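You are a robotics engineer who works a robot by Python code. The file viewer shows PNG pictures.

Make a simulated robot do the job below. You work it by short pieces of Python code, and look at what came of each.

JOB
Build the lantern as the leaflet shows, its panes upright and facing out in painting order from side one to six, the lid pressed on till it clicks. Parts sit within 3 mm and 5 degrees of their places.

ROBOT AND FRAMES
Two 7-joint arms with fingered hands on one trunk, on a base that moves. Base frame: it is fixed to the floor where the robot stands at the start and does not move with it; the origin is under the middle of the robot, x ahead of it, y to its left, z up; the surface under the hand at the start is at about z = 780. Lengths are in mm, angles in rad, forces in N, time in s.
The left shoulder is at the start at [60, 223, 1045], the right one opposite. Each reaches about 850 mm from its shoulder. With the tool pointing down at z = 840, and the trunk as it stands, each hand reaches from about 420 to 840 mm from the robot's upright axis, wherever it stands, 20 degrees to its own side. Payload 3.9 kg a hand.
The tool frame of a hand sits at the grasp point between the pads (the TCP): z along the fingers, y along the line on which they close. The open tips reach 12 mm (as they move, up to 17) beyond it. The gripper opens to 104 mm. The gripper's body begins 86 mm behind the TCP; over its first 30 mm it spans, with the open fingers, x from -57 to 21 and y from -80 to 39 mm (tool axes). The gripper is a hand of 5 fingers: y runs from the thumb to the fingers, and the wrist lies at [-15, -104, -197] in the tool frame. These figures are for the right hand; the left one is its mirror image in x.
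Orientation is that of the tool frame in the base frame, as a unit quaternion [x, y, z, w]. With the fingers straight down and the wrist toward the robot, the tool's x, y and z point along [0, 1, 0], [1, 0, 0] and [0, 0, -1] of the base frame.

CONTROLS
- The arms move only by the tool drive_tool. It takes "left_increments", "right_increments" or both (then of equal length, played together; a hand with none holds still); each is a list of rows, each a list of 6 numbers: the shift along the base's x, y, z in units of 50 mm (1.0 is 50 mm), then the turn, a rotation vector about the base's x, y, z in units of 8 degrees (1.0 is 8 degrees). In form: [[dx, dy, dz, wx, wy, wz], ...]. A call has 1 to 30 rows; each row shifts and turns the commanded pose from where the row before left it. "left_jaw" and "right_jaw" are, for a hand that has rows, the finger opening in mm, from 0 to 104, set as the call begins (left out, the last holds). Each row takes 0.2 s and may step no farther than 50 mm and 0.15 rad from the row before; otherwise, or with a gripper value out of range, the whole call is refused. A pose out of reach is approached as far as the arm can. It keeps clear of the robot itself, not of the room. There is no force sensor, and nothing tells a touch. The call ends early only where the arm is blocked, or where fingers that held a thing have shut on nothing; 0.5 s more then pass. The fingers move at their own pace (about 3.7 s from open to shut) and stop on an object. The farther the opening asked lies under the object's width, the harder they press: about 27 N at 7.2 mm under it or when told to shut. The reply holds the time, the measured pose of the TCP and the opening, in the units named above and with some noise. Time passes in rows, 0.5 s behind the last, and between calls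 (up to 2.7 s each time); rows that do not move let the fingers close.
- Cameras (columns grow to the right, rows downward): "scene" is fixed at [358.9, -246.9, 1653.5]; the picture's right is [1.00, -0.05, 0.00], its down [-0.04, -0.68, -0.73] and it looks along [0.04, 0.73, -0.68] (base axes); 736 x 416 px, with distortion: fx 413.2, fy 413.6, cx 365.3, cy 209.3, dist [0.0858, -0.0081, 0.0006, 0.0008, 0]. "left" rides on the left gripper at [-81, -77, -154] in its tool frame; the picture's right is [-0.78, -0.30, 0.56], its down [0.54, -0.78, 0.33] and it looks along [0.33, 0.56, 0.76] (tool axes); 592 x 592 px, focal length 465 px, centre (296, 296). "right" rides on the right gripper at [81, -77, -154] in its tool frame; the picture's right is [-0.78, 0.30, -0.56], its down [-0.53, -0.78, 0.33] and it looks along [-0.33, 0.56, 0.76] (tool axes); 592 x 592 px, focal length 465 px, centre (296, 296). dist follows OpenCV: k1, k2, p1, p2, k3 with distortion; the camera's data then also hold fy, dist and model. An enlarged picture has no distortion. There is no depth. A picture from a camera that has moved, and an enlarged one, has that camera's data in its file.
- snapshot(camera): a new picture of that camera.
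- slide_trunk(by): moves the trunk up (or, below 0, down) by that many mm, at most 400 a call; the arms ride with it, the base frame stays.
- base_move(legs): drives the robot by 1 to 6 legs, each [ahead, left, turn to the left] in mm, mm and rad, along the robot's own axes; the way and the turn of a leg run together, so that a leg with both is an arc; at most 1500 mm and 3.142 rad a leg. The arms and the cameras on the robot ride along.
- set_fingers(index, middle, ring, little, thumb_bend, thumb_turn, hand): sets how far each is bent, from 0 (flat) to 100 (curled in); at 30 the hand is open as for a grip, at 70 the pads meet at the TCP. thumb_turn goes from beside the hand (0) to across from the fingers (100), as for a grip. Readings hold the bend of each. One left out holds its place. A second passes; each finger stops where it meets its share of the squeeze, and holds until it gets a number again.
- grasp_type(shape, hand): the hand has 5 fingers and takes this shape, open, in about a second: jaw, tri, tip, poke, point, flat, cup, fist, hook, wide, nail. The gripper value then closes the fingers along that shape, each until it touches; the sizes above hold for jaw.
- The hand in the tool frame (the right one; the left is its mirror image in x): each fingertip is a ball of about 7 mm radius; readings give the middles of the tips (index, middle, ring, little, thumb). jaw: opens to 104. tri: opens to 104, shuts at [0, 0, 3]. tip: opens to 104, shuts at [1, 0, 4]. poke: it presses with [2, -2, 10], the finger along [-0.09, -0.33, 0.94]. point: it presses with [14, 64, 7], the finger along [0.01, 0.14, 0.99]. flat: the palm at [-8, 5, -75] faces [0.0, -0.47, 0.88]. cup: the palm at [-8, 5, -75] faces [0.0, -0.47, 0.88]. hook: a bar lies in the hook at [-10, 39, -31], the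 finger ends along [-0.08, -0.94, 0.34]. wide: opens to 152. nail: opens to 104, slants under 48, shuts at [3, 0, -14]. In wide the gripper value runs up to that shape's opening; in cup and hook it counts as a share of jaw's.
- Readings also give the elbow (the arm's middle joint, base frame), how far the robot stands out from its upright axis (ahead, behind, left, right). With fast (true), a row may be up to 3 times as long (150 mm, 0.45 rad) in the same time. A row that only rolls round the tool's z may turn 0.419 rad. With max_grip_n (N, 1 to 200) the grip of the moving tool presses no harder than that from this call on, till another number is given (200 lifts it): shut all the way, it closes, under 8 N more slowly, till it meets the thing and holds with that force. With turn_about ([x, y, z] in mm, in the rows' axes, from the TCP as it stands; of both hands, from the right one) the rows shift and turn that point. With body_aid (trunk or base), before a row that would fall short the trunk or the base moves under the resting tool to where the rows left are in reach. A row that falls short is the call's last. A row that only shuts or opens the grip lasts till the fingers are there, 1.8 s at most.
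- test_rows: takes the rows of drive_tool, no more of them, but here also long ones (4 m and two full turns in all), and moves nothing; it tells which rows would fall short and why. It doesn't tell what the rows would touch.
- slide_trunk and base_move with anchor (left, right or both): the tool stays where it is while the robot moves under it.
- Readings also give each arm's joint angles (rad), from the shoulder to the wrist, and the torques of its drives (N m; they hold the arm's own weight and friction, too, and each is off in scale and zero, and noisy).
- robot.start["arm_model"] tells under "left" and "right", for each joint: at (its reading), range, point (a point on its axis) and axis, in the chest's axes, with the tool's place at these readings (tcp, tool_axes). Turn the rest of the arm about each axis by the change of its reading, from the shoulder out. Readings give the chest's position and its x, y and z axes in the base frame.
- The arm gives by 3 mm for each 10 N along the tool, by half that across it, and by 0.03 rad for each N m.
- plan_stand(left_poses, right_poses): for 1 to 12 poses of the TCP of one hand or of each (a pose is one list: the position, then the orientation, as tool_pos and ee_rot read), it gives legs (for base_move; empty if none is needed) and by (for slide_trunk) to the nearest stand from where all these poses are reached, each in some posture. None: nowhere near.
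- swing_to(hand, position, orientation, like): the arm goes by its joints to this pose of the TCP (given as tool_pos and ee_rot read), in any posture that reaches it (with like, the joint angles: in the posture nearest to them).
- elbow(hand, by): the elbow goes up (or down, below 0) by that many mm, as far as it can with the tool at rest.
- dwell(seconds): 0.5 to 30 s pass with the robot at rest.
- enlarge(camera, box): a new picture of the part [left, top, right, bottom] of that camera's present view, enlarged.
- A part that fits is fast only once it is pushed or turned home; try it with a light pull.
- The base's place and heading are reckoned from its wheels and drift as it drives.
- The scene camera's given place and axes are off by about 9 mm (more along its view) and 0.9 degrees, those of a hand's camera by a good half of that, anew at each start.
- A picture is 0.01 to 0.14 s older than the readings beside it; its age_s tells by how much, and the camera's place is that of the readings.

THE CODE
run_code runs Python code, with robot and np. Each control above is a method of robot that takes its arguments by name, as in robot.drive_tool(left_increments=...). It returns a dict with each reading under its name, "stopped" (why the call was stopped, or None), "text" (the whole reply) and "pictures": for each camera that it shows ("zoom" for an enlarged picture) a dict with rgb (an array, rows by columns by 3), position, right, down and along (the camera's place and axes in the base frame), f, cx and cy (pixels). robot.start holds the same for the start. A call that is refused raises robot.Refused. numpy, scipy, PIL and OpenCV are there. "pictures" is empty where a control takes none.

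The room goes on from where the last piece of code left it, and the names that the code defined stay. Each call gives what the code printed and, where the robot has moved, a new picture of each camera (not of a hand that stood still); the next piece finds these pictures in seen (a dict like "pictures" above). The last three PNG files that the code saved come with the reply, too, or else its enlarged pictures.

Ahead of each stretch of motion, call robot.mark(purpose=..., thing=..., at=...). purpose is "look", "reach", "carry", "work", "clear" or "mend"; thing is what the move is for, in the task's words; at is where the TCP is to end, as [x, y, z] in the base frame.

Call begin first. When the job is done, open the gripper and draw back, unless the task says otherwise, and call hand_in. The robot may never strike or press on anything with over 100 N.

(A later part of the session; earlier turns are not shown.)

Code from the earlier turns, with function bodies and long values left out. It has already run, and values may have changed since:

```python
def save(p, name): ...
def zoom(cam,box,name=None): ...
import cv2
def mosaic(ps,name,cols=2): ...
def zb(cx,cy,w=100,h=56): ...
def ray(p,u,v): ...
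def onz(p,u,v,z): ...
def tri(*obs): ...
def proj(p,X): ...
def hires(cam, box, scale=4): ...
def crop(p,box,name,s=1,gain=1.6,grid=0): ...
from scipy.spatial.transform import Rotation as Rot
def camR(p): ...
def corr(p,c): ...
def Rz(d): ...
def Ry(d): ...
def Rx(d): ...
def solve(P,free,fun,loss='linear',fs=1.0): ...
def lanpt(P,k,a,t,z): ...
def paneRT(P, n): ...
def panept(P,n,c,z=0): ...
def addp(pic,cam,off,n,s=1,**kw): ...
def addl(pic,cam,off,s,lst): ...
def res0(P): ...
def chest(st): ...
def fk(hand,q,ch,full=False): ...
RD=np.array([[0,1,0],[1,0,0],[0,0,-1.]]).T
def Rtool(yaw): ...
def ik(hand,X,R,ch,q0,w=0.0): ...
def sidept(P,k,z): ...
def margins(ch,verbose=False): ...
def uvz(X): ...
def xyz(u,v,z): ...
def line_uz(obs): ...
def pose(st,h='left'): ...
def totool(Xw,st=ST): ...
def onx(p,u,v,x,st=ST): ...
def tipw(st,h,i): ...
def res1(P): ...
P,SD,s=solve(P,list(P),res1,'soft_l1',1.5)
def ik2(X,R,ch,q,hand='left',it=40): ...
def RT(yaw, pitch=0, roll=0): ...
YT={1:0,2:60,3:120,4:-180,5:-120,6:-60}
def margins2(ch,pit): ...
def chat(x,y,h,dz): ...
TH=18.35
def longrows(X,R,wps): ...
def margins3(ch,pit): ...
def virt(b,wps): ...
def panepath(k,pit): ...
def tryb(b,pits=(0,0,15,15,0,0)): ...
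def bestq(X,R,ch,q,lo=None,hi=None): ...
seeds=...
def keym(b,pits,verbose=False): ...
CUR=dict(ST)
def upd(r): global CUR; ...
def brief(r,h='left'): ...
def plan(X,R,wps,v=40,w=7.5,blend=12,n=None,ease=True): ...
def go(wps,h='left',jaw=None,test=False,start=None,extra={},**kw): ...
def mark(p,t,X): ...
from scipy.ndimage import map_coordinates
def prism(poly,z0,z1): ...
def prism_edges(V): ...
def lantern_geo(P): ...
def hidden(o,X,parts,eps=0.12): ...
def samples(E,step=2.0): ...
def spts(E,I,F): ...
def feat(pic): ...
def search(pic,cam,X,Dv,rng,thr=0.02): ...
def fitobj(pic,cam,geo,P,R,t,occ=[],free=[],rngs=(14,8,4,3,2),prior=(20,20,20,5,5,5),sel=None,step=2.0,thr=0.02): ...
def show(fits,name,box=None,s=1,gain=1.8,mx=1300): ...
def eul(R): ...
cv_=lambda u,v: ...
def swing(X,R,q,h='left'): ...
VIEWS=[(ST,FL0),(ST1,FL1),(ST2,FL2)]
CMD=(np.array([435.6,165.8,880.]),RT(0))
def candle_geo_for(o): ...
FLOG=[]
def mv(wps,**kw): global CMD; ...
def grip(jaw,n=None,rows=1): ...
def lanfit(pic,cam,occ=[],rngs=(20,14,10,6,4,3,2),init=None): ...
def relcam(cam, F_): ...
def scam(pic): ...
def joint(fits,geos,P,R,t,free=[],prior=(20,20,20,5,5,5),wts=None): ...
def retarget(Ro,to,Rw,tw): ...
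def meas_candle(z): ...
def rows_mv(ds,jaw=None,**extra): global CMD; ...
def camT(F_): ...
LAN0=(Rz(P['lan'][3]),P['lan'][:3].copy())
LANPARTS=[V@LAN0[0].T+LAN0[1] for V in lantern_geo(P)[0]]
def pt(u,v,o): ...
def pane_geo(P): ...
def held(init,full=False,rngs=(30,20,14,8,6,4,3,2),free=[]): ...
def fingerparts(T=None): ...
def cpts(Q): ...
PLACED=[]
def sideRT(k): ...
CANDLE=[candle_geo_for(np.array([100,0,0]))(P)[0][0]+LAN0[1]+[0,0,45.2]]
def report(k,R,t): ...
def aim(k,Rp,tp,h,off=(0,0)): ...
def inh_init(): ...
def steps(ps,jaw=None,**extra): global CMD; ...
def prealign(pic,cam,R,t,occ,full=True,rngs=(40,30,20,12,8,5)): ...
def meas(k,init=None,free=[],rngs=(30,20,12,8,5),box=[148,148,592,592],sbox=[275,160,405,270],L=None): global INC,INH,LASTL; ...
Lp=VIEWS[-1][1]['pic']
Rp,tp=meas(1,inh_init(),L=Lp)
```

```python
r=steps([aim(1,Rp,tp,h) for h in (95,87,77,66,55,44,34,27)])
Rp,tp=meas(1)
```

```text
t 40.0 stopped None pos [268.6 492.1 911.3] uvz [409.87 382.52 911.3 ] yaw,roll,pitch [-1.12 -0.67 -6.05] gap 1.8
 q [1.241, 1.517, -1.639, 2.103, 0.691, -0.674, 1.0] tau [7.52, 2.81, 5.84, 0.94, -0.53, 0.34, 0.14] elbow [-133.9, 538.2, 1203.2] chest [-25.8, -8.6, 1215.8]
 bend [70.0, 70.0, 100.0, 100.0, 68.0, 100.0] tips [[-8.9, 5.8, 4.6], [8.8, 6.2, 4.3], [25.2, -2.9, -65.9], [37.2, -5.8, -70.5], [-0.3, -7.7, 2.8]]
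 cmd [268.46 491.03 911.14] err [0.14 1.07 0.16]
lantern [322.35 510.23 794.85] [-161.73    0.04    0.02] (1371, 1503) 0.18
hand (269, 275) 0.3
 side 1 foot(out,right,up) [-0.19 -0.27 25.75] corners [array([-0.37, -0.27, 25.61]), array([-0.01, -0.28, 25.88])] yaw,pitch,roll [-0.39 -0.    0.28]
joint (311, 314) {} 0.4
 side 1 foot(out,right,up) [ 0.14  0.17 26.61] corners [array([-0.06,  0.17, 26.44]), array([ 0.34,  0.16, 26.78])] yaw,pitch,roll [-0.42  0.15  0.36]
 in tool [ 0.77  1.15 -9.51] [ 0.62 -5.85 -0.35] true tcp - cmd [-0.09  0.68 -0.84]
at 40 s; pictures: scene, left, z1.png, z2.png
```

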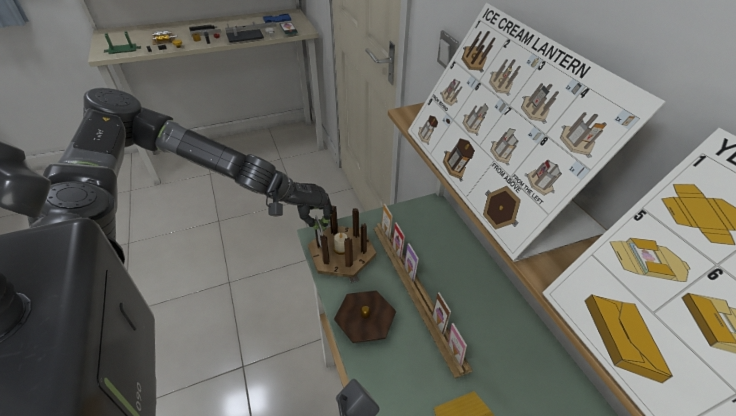

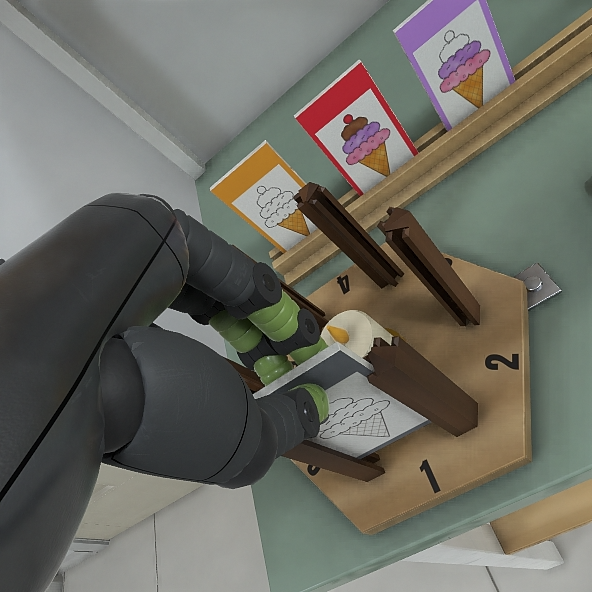

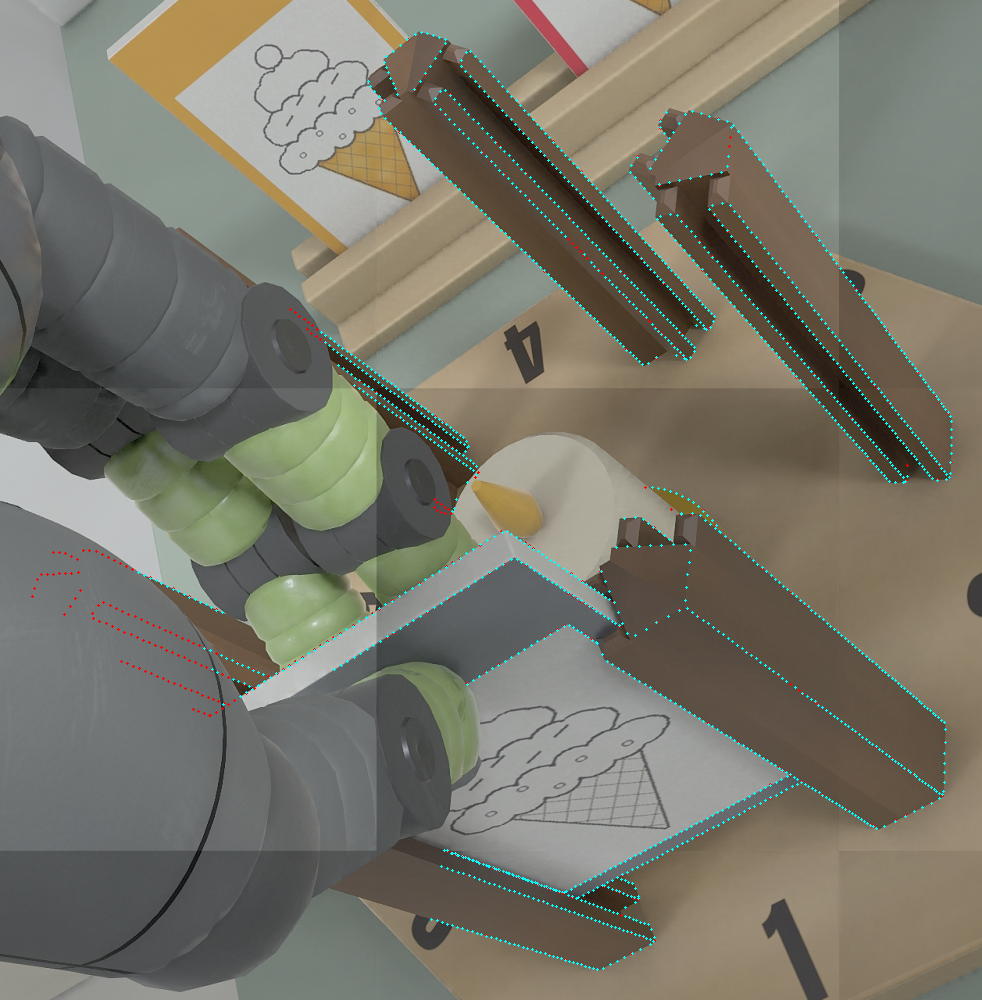

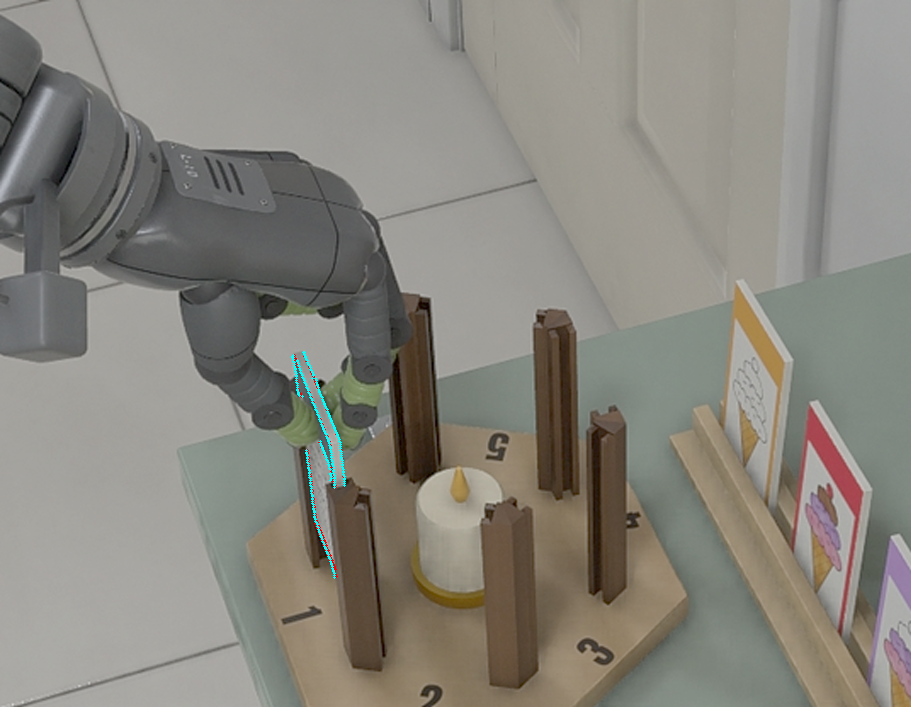

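```python
r=steps([aim(1,Rp,tp,h) for h in (20,12,5,1,-1.5)])
mark('clear','pane one (grey)',CMD[0]+[0,0,45])
r=grip(22)
Rs,ts=sideRT(1);PLACED.append(pane_geo(P)[0][0]@Rs.T+ts+[0,0,P['Hp']])
def path_test(wps):
    r=robot.test_rows(left_increments=longrows(*CMD,[(np.array(a,float),b) for a,b in wps]));print(r['text'].split('\n')[0])
pk=xyz(607.4,392.8,876)
w=[(CMD[0]+[0,0,45],CMD[1]),(xyz(510,388,938),RT(0,-3)),(pk+[0,0,36],RT(0,-2))]
path_test(w+[(pk,RT(0,-2)),(pk+[0,0,40],RT(0,-2)),(xyz(565,390,1005),RT(5,-4)),(sidept(P,2,1000),RT(60,-5.5)),(sidept(P,2,883),RT(60,-5.5))])
```

```text
t 41.3 stopped None pos [269.2 490.9 884.6] uvz [410.06 381.19 884.6 ] yaw,roll,pitch [-0.67 -0.1  -5.89] gap 1.8
 q [1.185, 1.475, -1.66, 2.066, 0.572, -0.651, 1.096] tau [6.64, 2.19, 4.94, 0.24, -0.36, 0.3, 0.03] elbow [-120.7, 540.2, 1193.3] chest [-26.3, -9.0, 1215.9]
 bend [70.0, 70.0, 100.0, 100.0, 68.0, 100.0] tips [[-8.4, 6.2, 4.1], [8.8, 6.2, 4.3], [25.2, -2.9, -65.9], [37.2, -5.8, -70.5], [1.8, -7.9, 1.8]]
 cmd [268.95 490.76 883.02] err [0.25 0.14 1.58]
t 42.9 stopped None pos [269.6 491.  882.8] uvz [410.47 381.16 882.8 ] yaw,roll,pitch [-0.61 -0.23 -5.7 ] gap 21.2
 q [1.183, 1.473, -1.66, 2.065, 0.571, -0.651, 1.1] tau [8.7, 3.71, 5.6, 0.51, -0.5, 0.28, -0.02] elbow [-122.8, 535.9, 1194.3] chest [-25.8, -8.7, 1215.8]
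 bend [62.0, 62.0, 96.0, 97.0, 62.0, 100.0] tips [[-9.4, 17.3, 3.7], [9.2, 17.1, 3.2], [24.8, -5.4, -57.1], [36.5, -7.9, -62.8], [-0.5, -19.0, 3.7]]
every row is in reach
at 43 s; pictures: scene, left
```

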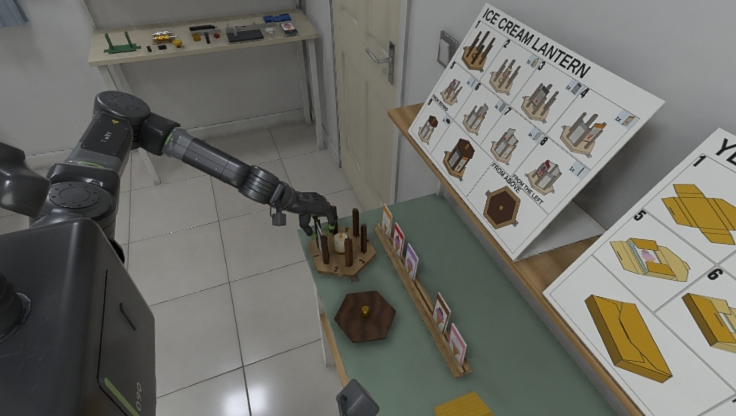

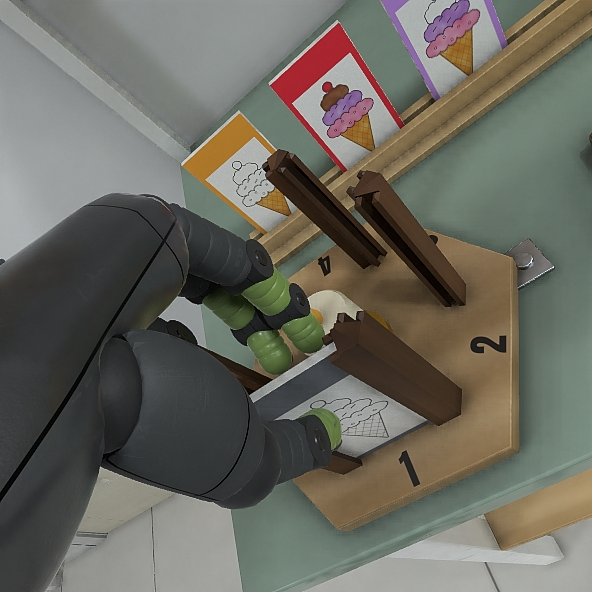

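```python
mark('reach','pane two (orange)',pk)
r=mv([(CMD[0]+[0,0,48],CMD[1]),(xyz(510,388,938),RT(0,-3)),(pk+[0,0,48],RT(0,-2)),(pk,RT(0,-2))],v=30,blend=8)
if r and not r['stopped']: r=grip(0,12)
crop(zoom('scene',[290,180,420,280]),[100,0,636,416],'z1.png',s=2.2)
```

```text
t 46.4 stopped None pos [453.8 564.7 876.3] uvz [608.5  393.12 876.3 ] yaw,roll,pitch [-0.12 -0.06 -1.88] gap 21.2
 q [1.353, 0.922, -1.674, 1.22, 1.211, -0.616, 0.499] tau [16.59, 1.78, 6.21, -0.19, -0.26, 0.58, 0.05] elbow [56.9, 521.0, 1165.4] chest [-22.5, -7.6, 1216.9]
 bend [62.0, 62.0, 95.0, 96.0, 62.0, 100.0] tips [[-9.4, 17.3, 3.7], [9.2, 17.1, 3.2], [25.1, -6.8, -54.6], [36.8, -7.6, -61.9], [-0.5, -19.0, 3.7]]
t 48.3 stopped None pos [453.6 564.9 876.2] uvz [608.38 393.37 876.2 ] yaw,roll,pitch [-0.12 -0.06 -1.88] gap 0.4
 q [1.353, 0.922, -1.674, 1.22, 1.211, -0.618, 0.501] tau [16.78, 0.85, 6.01, -0.41, -0.28, 0.65, 0.0] elbow [56.9, 521.0, 1165.4] chest [-22.6, -7.6, 1216.9]
 bend [70.0, 70.0, 99.0, 100.0, 70.0, 100.0] tips [[-9.2, 6.6, 4.3], [8.9, 6.5, 2.4], [25.1, -7.0, -60.6], [36.1, -7.8, -65.2], [0.0, -6.9, 3.2]]
at 48 s; pictures: scene, left, z1.png
```

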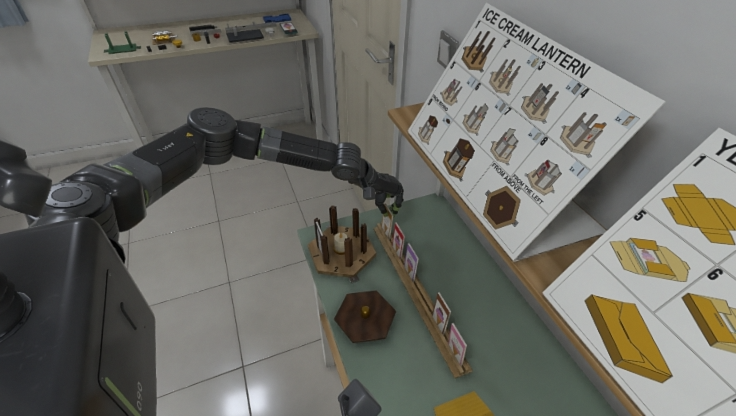

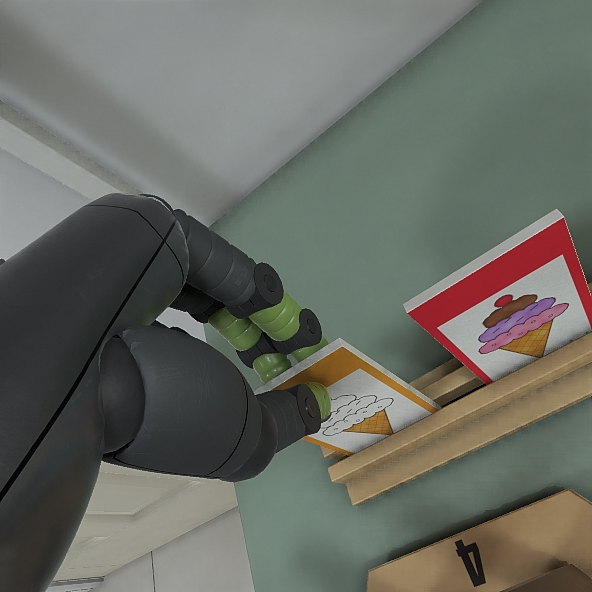

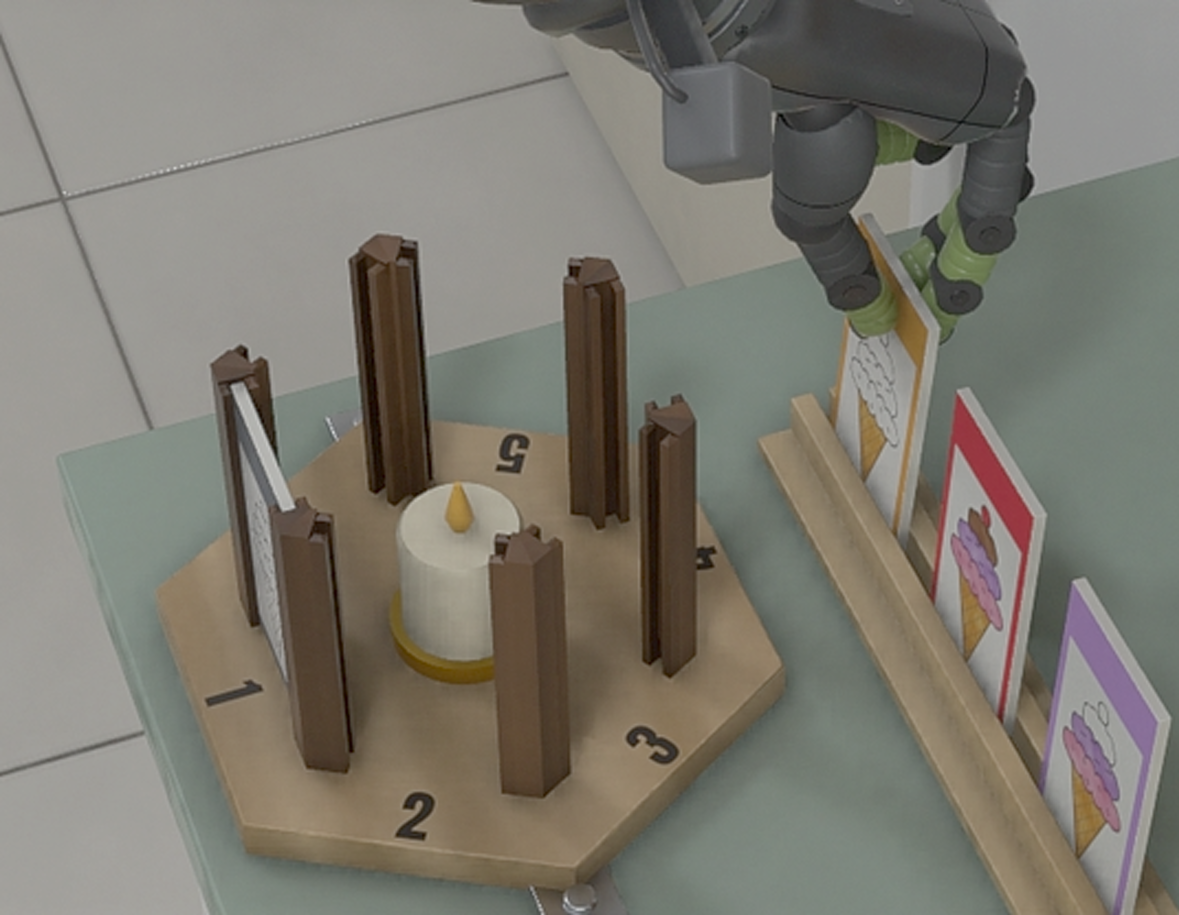

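```python
HS=np.array([[15,-104,-197,53],[15,-62,-140,46],[0,-20,-105,26],[35,-20,-105,26],[0,20,-88,23],[38,18,-88,23],[-86,-85,-165,27],[-85,-105,-195,14],[-45,-75,-160,18],[9,45,-40,11]],float)
def shelf_clear(X,R):
    C=(HS[:,:3]@R.T+X)@Rz(TH)
    d=np.linalg.norm(np.stack([np.maximum(647-C[:,0],0),np.maximum(C[:,1]-508,0),np.maximum(np.abs(C[:,2]-1110)-12,0)],1),axis=1)
    e=np.array([np.sin(0.4),np.cos(0.4)]);p=C[:,[0,2]]-[650,1122];s_=np.clip(p@e,0,300)
    d2=np.hypot(np.linalg.norm(p-s_[:,None]*e,axis=1),np.maximum(C[:,1]-398,0))
    c=np.minimum(d,d2)-HS[:,3];return round(float(c.min())),int(c.argmin())
def check(wps,**kw):
    ps=plan(*CMD,wps,**kw);cl=[shelf_clear(*p) for p in ps];print(len(ps),'rows; shelf clearance',min(cl));return min(cl)[0]
w=[(pk+[0,0,40],RT(0,-2)),(xyz(572,388,1010),RT(6,-4)),(sidept(P,2,1000),RT(59,-4.5))]
if check(w,v=34,blend=8)>12:
    mark('carry','pane two (orange)',sidept(P,2,884))
    r=mv(w,v=34,blend=8)
    Rp,tp=meas(2,rngs=(60,50,40,30,20,12,8,5))
```

```text
13 rows; shelf clearance (33, 4)
t 51.6 stopped None pos [ 309.6  455.7 1001.7] uvz [ 437.32  335.06 1001.7 ] yaw,roll,pitch [58.9   0.15 -4.48] gap 0.5
 q [1.555, 1.016, -1.62, 2.084, 0.876, -1.859, 2.007] tau [13.04, -1.21, 5.68, -0.42, -0.77, -0.29, 0.07] elbow [32.3, 530.2, 1206.5] chest [-23.5, -7.6, 1214.7]
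 bend [70.0, 70.0, 100.0, 100.0, 70.0, 100.0] tips [[-7.8, 6.0, 3.9], [8.9, 6.5, 2.4], [25.2, -4.3, -65.9], [37.0, -5.2, -69.4], [0.0, -6.9, 3.2]]
lantern [322.73 512.26 793.39] [-161.63   -0.13    0.14] (1792, 1847) 0.16
hand (546, 560) 0.23
 side 2 foot(out,right,up) [  2.91   1.77 117.61] corners [array([  1.89,   1.8 , 117.07]), array([  3.93,   1.75, 118.16])] yaw,pitch,roll [-2.19 -0.99  1.16]
joint (516, 543) {} 0.31
 side 2 foot(out,right,up) [  2.88   1.74 117.54] corners [array([  1.87,   1.77, 117.  ]), array([  3.9 ,   1.72, 118.09])] yaw,pitch,roll [-2.17 -1.    1.16]
 in tool [-1.35  2.3  -8.68] [-1.06 -5.66  1.36] true tcp - cmd [-2.1  -2.26  1.92]
at 52 s; pictures: scene, left, z1.png, z2.png
```

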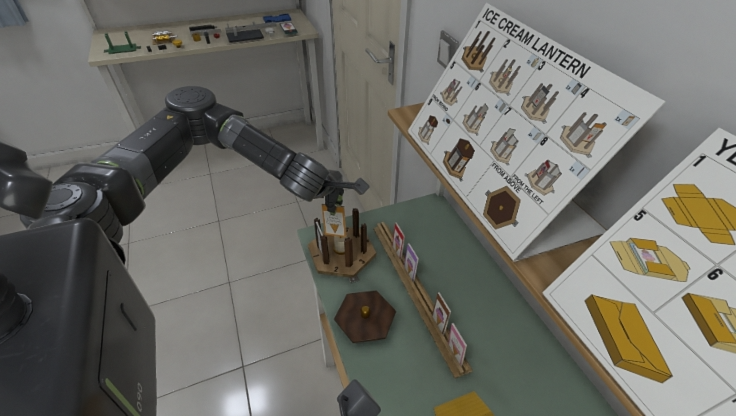

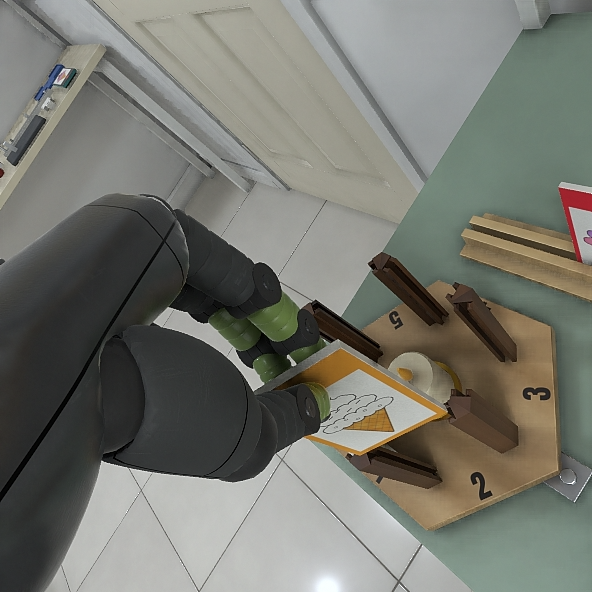

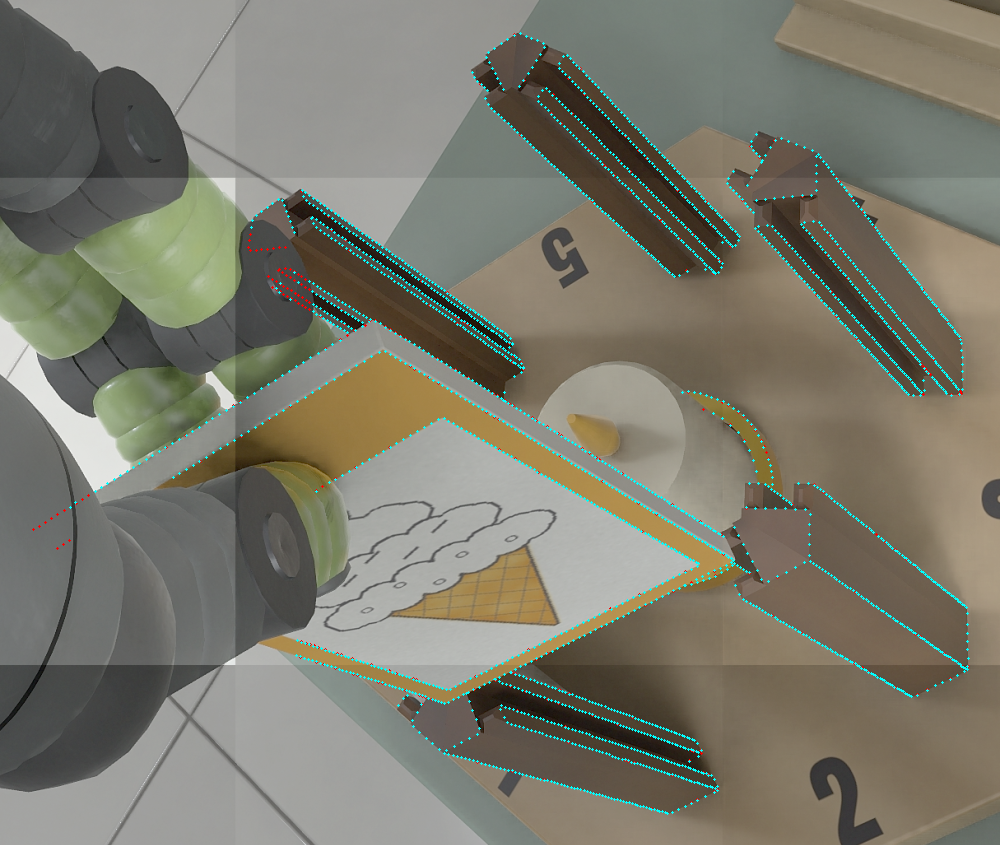

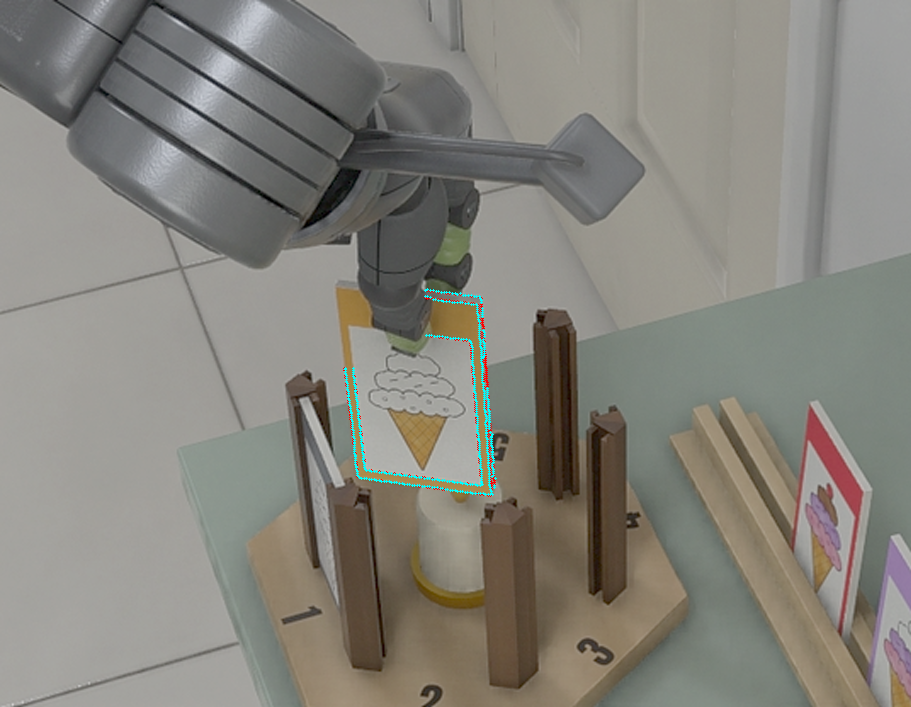

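```python
r=mv([aim(2,Rp,tp,106.0)],v=8,w=2.5)
Rp,tp=meas(2)
```

```text
t 52.6 stopped None pos [309.9 457.5 991.7] uvz [438.17 336.67 991.7 ] yaw,roll,pitch [61.26  1.29 -5.29] gap 0.5
 q [1.552, 0.984, -1.662, 2.056, 0.869, -1.876, 2.054] tau [12.97, -1.27, 5.72, -0.65, -0.79, -0.43, 0.01] elbow [40.8, 528.6, 1205.6] chest [-23.9, -9.8, 1217.1]
 bend [70.0, 70.0, 100.0, 100.0, 70.0, 100.0] tips [[-7.8, 6.0, 3.9], [8.9, 6.5, 2.4], [25.2, -4.3, -65.9], [37.0, -5.2, -69.4], [0.0, -6.9, 3.2]]
lantern [322.9  512.59 794.19] [-161.7     0.15    0.05] (1927, 1980) 0.15
hand (548, 559) 0.22
 side 2 foot(out,right,up) [  0.17   0.19 106.19] corners [array([  0.23,   0.19, 106.26]), array([  0.12,   0.19, 106.13])] yaw,pitch,roll [ 0.12 -0.26 -0.13]
joint (486, 542) {} 0.29
 side 2 foot(out,right,up) [  0.13   0.14 106.07] corners [array([  0.19,   0.14, 106.13]), array([  0.06,   0.14, 106.01])] yaw,pitch,roll [ 0.14 -0.27 -0.13]
 in tool [-1.21  1.47 -7.91] [-1.18 -5.51  1.42] true tcp - cmd [-1.3  -1.46  2.83]
at 53 s; pictures: scene, left, z1.png, z2.png
```

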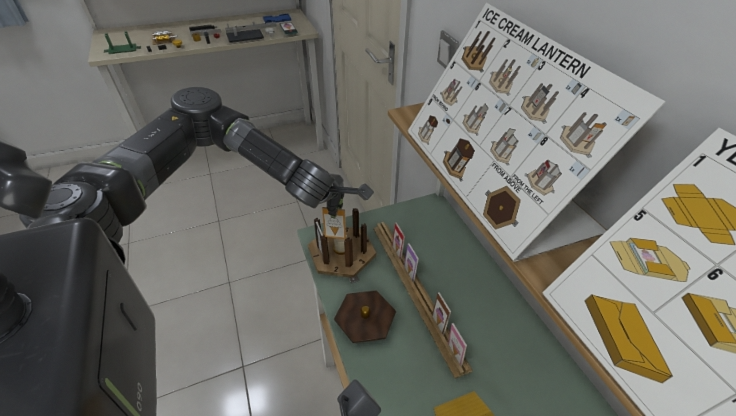

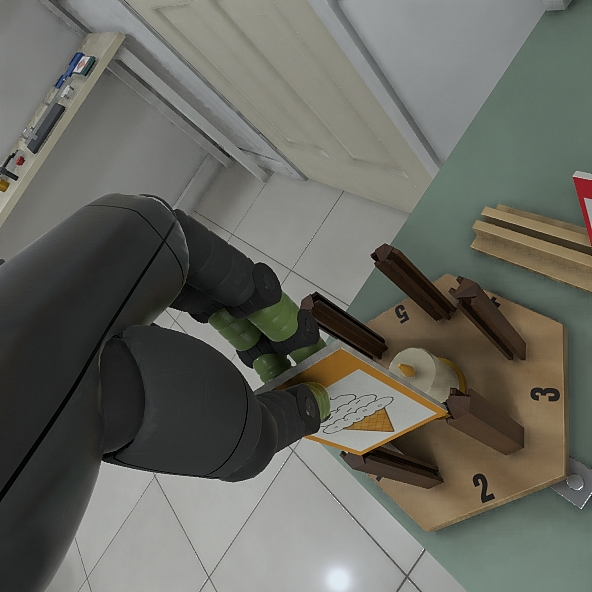

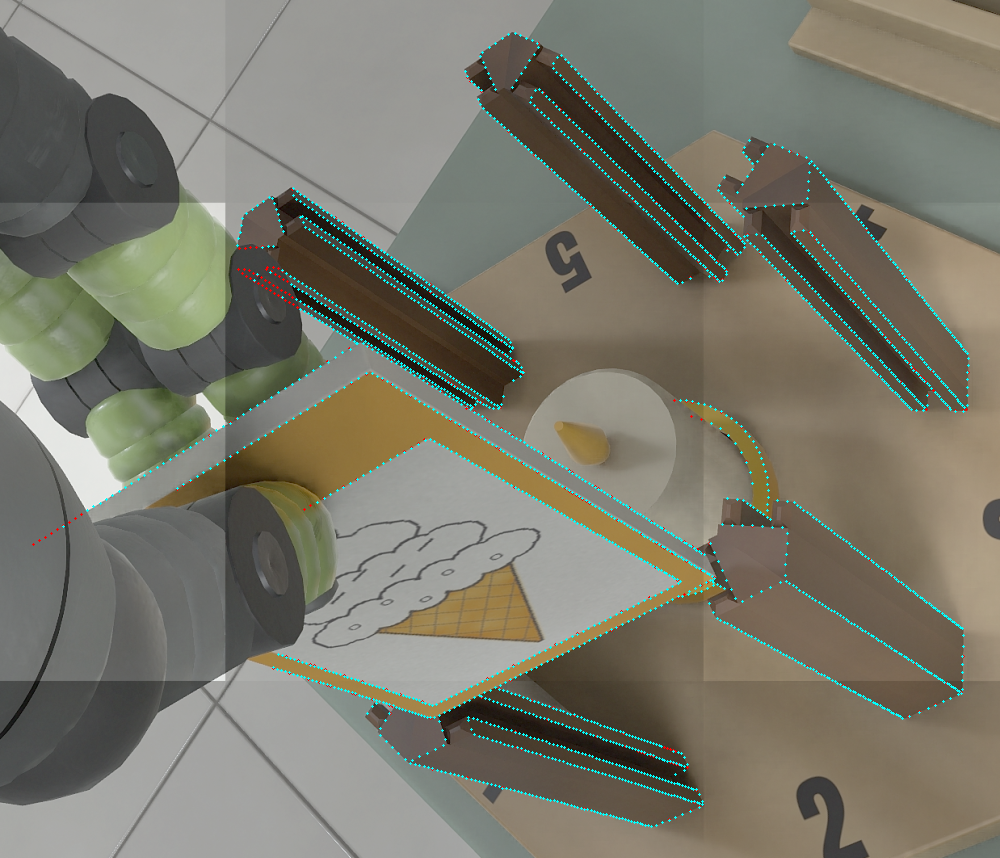

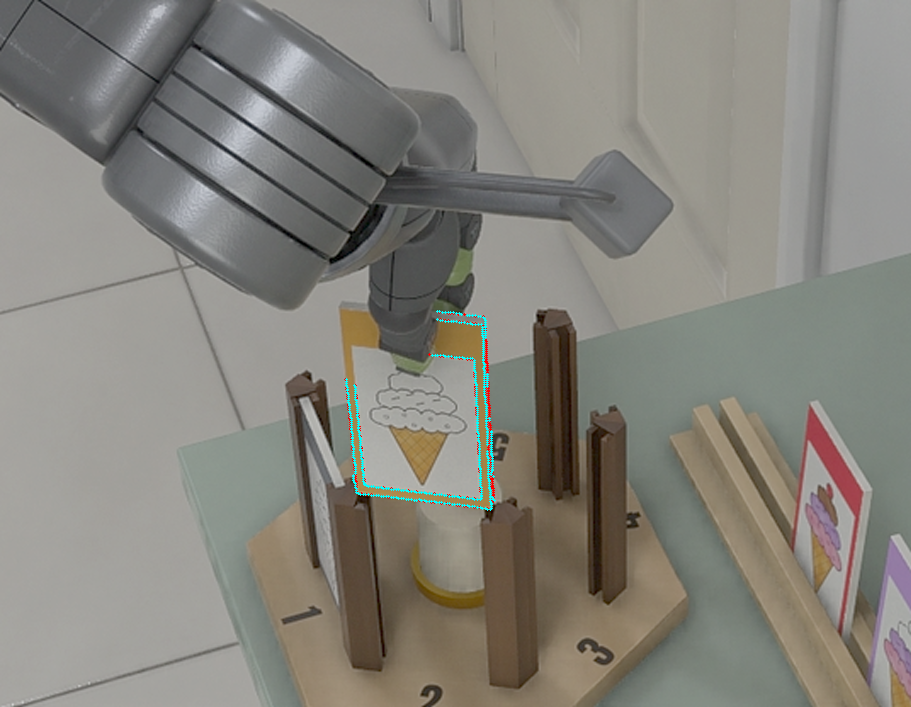

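```python
r=steps([aim(2,Rp,tp,h) for h in (104,101.5,98.5,94)])
Rp,tp=meas(2)
```

```text
t 53.7 stopped None pos [310.7 456.8 977.8] uvz [438.71 335.76 977.8 ] yaw,roll,pitch [61.24  1.   -5.9 ] gap 0.5
 q [1.525, 0.983, -1.674, 2.058, 0.833, -1.861, 2.075] tau [13.07, 0.28, 5.8, -0.24, -0.81, -0.43, -0.01] elbow [42.2, 527.8, 1202.0] chest [-23.9, -9.7, 1217.1]
 bend [70.0, 70.0, 100.0, 100.0, 70.0, 100.0] tips [[-7.8, 6.0, 3.9], [8.9, 6.5, 2.4], [25.2, -4.3, -65.9], [37.0, -5.2, -69.4], [0.0, -6.9, 3.2]]
 cmd [310.47 456.02 976.44] err [0.23 0.78 1.36]
lantern [323.39 512.69 794.31] [-161.68    0.14    0.13] (1847, 1901) 0.16
hand (517, 531) 0.21
 side 2 foot(out,right,up) [-0.41  0.41 94.11] corners [array([-0.41,  0.41, 93.98]), array([-0.41,  0.41, 94.24])] yaw,pitch,roll [ 0.   -0.16  0.27]
joint (462, 500) {} 0.31
 side 2 foot(out,right,up) [-0.46  0.36 93.97] corners [array([-0.45,  0.36, 93.83]), array([-0.48,  0.35, 94.1 ])] yaw,pitch,roll [ 0.03 -0.18  0.28]
 in tool [-0.23  3.14 -9.69] [-1.25 -6.09  1.59] true tcp - cmd [-0.59 -2.25  0.81]
at 54 s; pictures: scene, left, z1.png, z2.png
```

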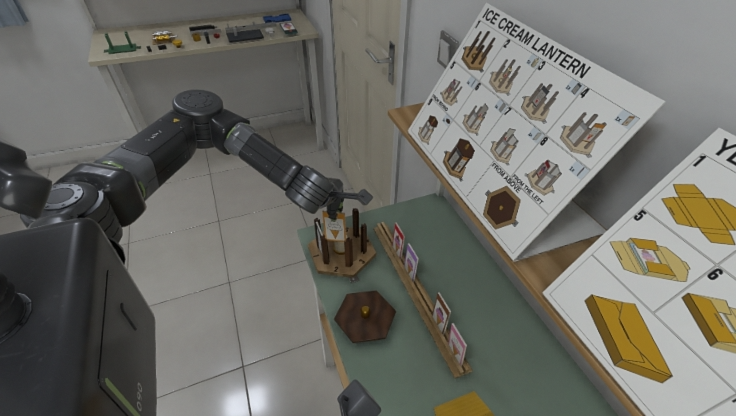

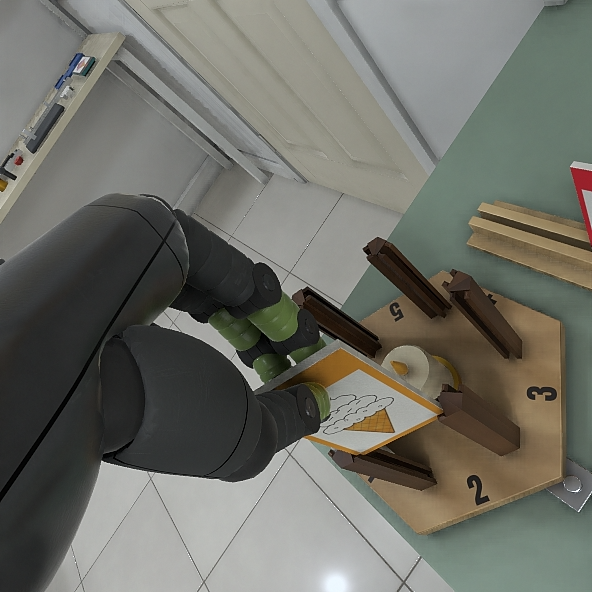

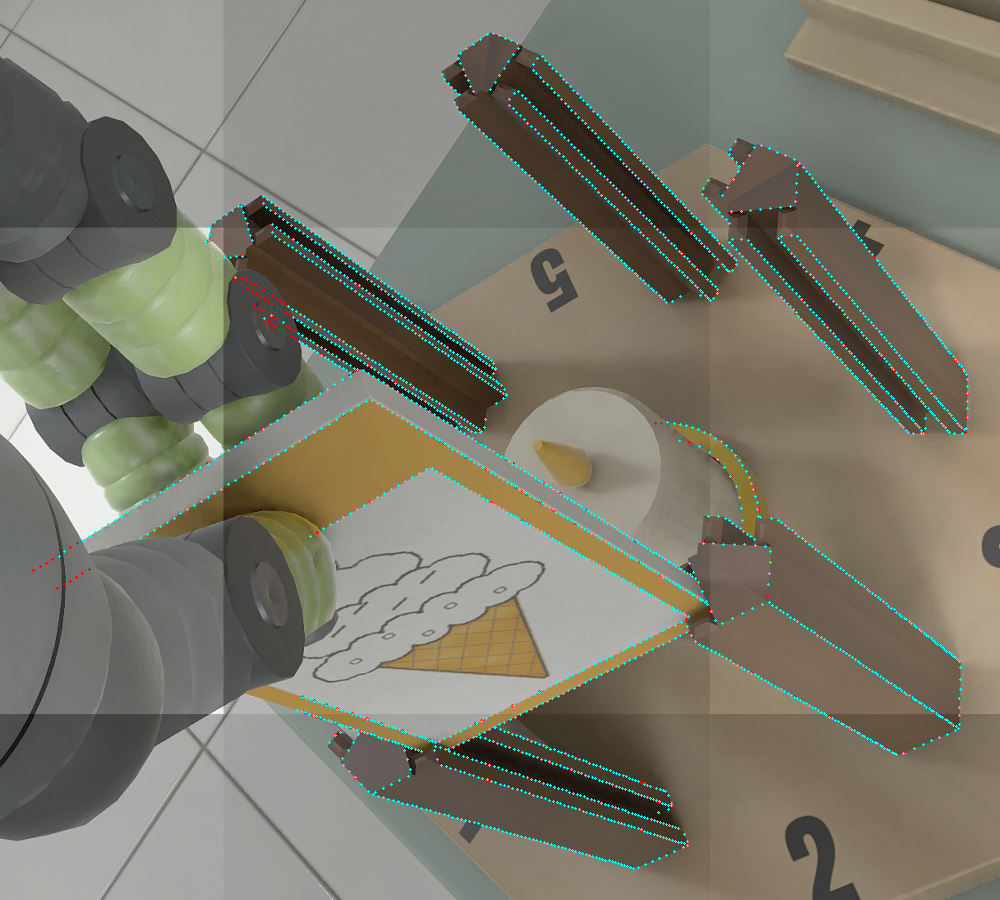

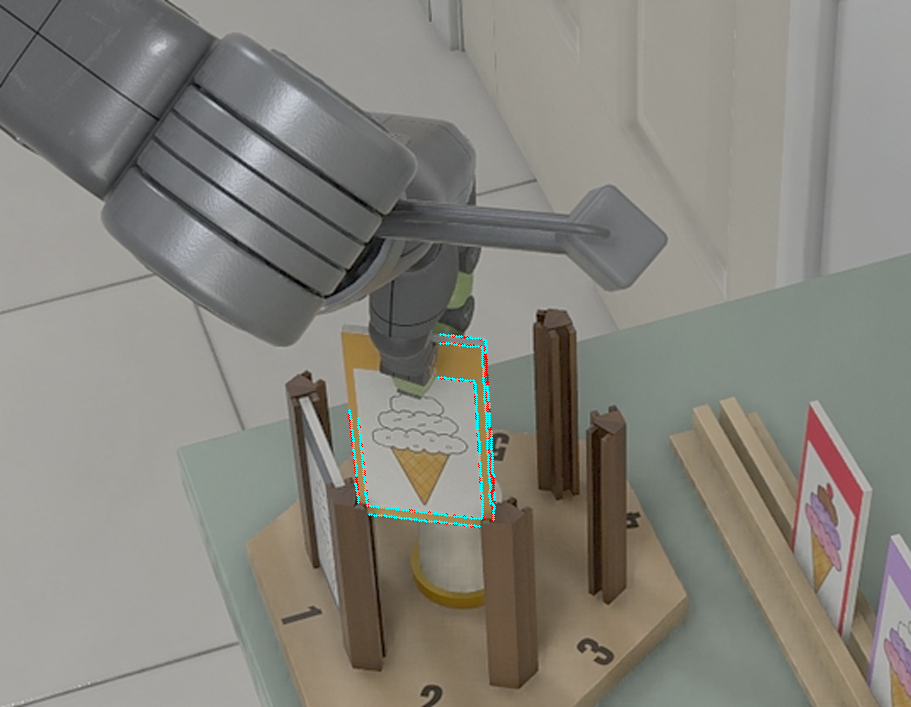

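```python
def home(k,Rp,tp,name,jaw=22):
    r=steps([aim(k,Rp,tp,h) for h in (88,77,63,49,35,22,11,4,0.5,-1.5)])
    if r and not r['stopped']:
        mark('clear',name,CMD[0]+[0,0,45]);r=grip(jaw)
        Rs,ts=sideRT(k);PLACED.append(pane_geo(P)[0][0]@Rs.T+ts+[0,0,P['Hp']])
    return r
r=home(2,Rp,tp,'pane two (orange)')
ch0=chest(CUR)
for k in (3,4,5):
  for pit in (-6,5,10,15,20):
    print(k,pit,[(rl,min(shelf_clear(sidept(P,k,z),RT(YT[k],pit,rl)) for z in range(880,1010,10))[0],[round(float(bestq(sidept(P,k,z),RT(YT[k],pit,rl),ch0,np.array(seeds[k]))[1]),2) for z in (1000,883)]) for rl in (-15,-8,0,8)])
```

```text
t 55.8 stopped None pos [310.5 455.9 883.6] uvz [438.24 334.97 883.6 ] yaw,roll,pitch [61.14  1.24 -5.99] gap 0.6
 q [1.361, 0.927, -1.773, 1.958, 0.686, -1.724, 2.18] tau [11.4, -0.45, 4.51, 0.22, -0.45, -0.06, 0.05] elbow [52.9, 519.6, 1163.3] chest [-24.2, -9.9, 1214.7]
 bend [70.0, 70.0, 100.0, 100.0, 70.0, 100.0] tips [[-7.8, 6.0, 3.9], [8.9, 6.5, 2.4], [25.2, -4.3, -65.9], [37.0, -5.2, -69.4], [0.0, -6.9, 3.2]]
 cmd [310.4  455.28 880.98] err [0.1  0.62 2.62]
t 57.5 stopped None pos [310.9 455.8 880.6] uvz [438.59 334.75 880.6 ] yaw,roll,pitch [61.14  1.24 -5.99] gap 22.0
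 q [1.358, 0.925, -1.775, 1.957, 0.684, -1.723, 2.182] tau [13.62, 0.78, 5.28, 0.41, -0.73, -0.54, 0.04] elbow [56.5, 516.1, 1161.0] chest [-23.8, -9.7, 1214.6]
 bend [62.0, 62.0, 96.0, 96.0, 61.0, 100.0] tips [[-8.1, 18.3, 3.7], [9.5, 16.9, 3.9], [25.3, -7.1, -55.7], [35.8, -8.7, -61.7], [0.0, -19.8, 3.5]]
3 -6 [(-15, 38, [0.02, 0.04]), (-8, 20, [0.14, 0.12]), (0, 0, [0.21, 0.26]), (8, -18, [0.17, 0.28])]
3 5 [(-15, 57, [0.06, 0.09]), (-8, 38, [0.15, 0.16]), (0, 16, [0.3, 0.26]), (8, -4, [0.26, 0.38])]
3 10 [(-15, 66, [0.08, 0.13]), (-8, 46, [0.16, 0.18]), (0, 24, [0.31, 0.28]), (8, 3, [0.3, 0.42])]
3 15 [(-15, 75, [0.11, 0.17]), (-8, 54, [0.18, 0.21]), (0, 32, [0.32, 0.29]), (8, 11, [0.34, 0.44])]
3 20 [(-15, 83, [0.15, 0.21]), (-8, 63, [0.21, 0.25]), (0, 40, [0.33, 0.32]), (8, 18, [0.39, 0.45])]
4 -6 [(-15, -52, [-9.0, -9.0]), (-8, -52, [-9.0, -9.0]), (0, -52, [-9.0, -9.0]), (8, -52, [-9.0, -9.0])]
4 5 [(-15, -15, [0.07, 0.03]), (-8, -15, [0.01, -0.08]), (0, -15, [-0.09, -0.24]), (8, -15, [-0.22, -9.0])]
4 10 [(-15, 4, [0.16, 0.16]), (-8, 4, [0.1, 0.07]), (0, 4, [0.02, -0.05]), (8, 4, [-0.07, -0.18])]
4 15 [(-15, 22, [0.24, 0.24]), (-8, 22, [0.18, 0.16]), (0, 22, [0.1, 0.05]), (8, 22, [0.02, -0.07])]
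4 20 [(-15, 41, [0.3, 0.31]), (-8, 41, [0.24, 0.22]), (0, 41, [0.16, 0.12]), (8, 41, [0.08, 0.01])]
5 -6 [(-15, -16, [-9.0, -9.0]), (-8, 4, [-9.0, -9.0]), (0, 28, [-9.0, -9.0]), (8, 53, [0.06, -9.0])]
5 5 [(-15, -2, [-9.0, -9.0]), (-8, 19, [0.13, -9.0]), (0, 44, [0.27, 0.37]), (8, 69, [0.38, 0.48])]
5 10 [(-15, 6, [0.11, -9.0]), (-8, 27, [0.25, 0.36]), (0, 53, [0.36, 0.5]), (8, 78, [0.46, 0.59])]
5 15 [(-15, 14, [0.23, 0.34]), (-8, 36, [0.33, 0.47]), (0, 62, [0.43, 0.58]), (8, 88, [0.52, 0.68])]
5 20 [(-15, 23, [0.3, 0.43]), (-8, 45, [0.39, 0.53]), (0, 72, [0.48, 0.64]), (8, 98, [0.58, 0.64])]
at 58 s; pictures: scene, left
```

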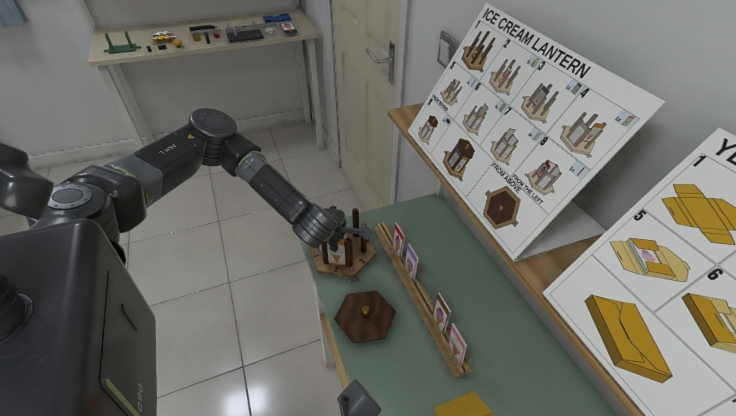

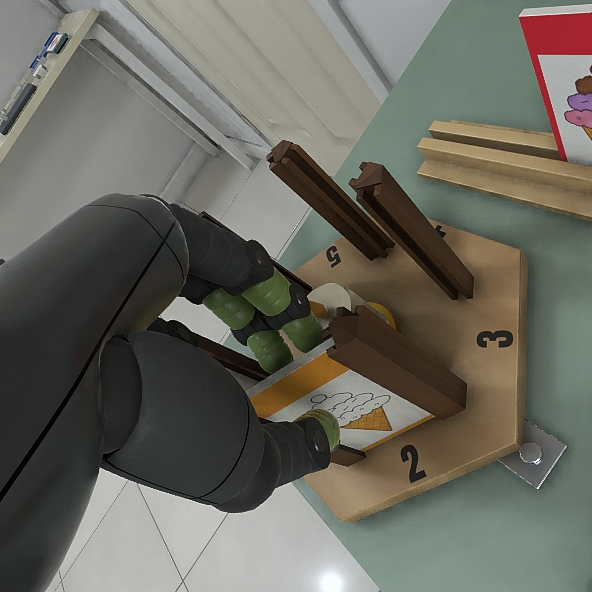

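```python
w=[(CMD[0]+[0,0,50],CMD[1]),(xyz(530,140,935),RT(25,6)),(xyz(603,-3.5,912),RT(0,15))]
if check(w,v=40,blend=8)>12:
    mark('reach','pane three (pink)',xyz(607,-3.5,873))
    r=mv(w,v=40,blend=8,jaw=46)
    if r and not r['stopped']:
        r=upd(robot.set_fingers(hand='left',index=74,middle=74,ring=100,little=100));brief(r);print(r['text'][:600])
```

```text
12 rows; shelf clearance (30, 1)
t 60.4 stopped None pos [573.8 186.8 911.6] uvz [603.43  -3.34 911.6 ] yaw,roll,pitch [-0.12 -0.04 15.15] gap 44.9
 q [1.431, 0.049, -1.574, 0.89, 1.161, -1.213, 0.902] tau [19.3, -1.63, 4.14, 0.0, -0.49, 0.38, 0.05] elbow [250.3, 315.5, 1167.4] chest [-21.6, -9.8, 1215.5]
 bend [52.0, 53.0, 95.0, 96.0, 53.0, 100.0] tips [[-9.2, 29.8, 4.2], [8.2, 30.7, 3.6], [25.3, -7.1, -55.7], [35.8, -8.7, -61.7], [-0.2, -31.3, 2.6]]
t 62.5 stopped None pos [574.3 187.2 911.1] uvz [604.03  -3.12 911.1 ] yaw,roll,pitch [ 0.05 -0.14 14.92] gap 16.2
 q [1.431, 0.049, -1.576, 0.887, 1.159, -1.211, 0.904] tau [19.3, -1.96, 4.76, -0.61, -0.39, 0.22, -0.01] elbow [247.9, 316.7, 1163.3] chest [-21.5, -9.7, 1215.5]
 bend [73.0, 74.0, 100.0, 100.0, 55.0, 100.0] tips [[-4.9, -1.1, -1.7], [11.0, 0.0, -2.9], [23.3, -8.8, -62.3], [36.2, -10.0, -67.2], [-0.2, -31.3, 2.6]]
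time: 62.5
left_tool_pos: [574.3, 187.2, 911.1]
left_ee_rot: [0.58, 0.804, -0.106, -0.075]
left_finger_gap: 16.2
left_shape: fingers
left_bend: [73.0, 74.0, 100.0, 100.0, 55.0, 100.0]
left_fingertips: [[-4.9, -1.1, -1.7], [11.0, 0.0, -2.9], [23.3, -8.8, -62.3], [36.2, -10.0, -67.2], [-0.2, -31.3, 2.6]]
left_joint angles: [1.431, 0.049, -1.576, 0.887, 1.159, -1.211, 0.904]
left_joint torques: [19.3, -1.96, 4.76, -0.61, -0.39, 0.22, -0.01]
left_elbow: [247.9, 316.7, 1163.3]
right_tool_pos: [448.9, -197.1, 1160.3]
right_ee_rot: [0.681, 0.732, 0.002, 0.0]
right_finger_gap: 103.6
right_shape: jaw
r
at 63 s; pictures: scene, left
```

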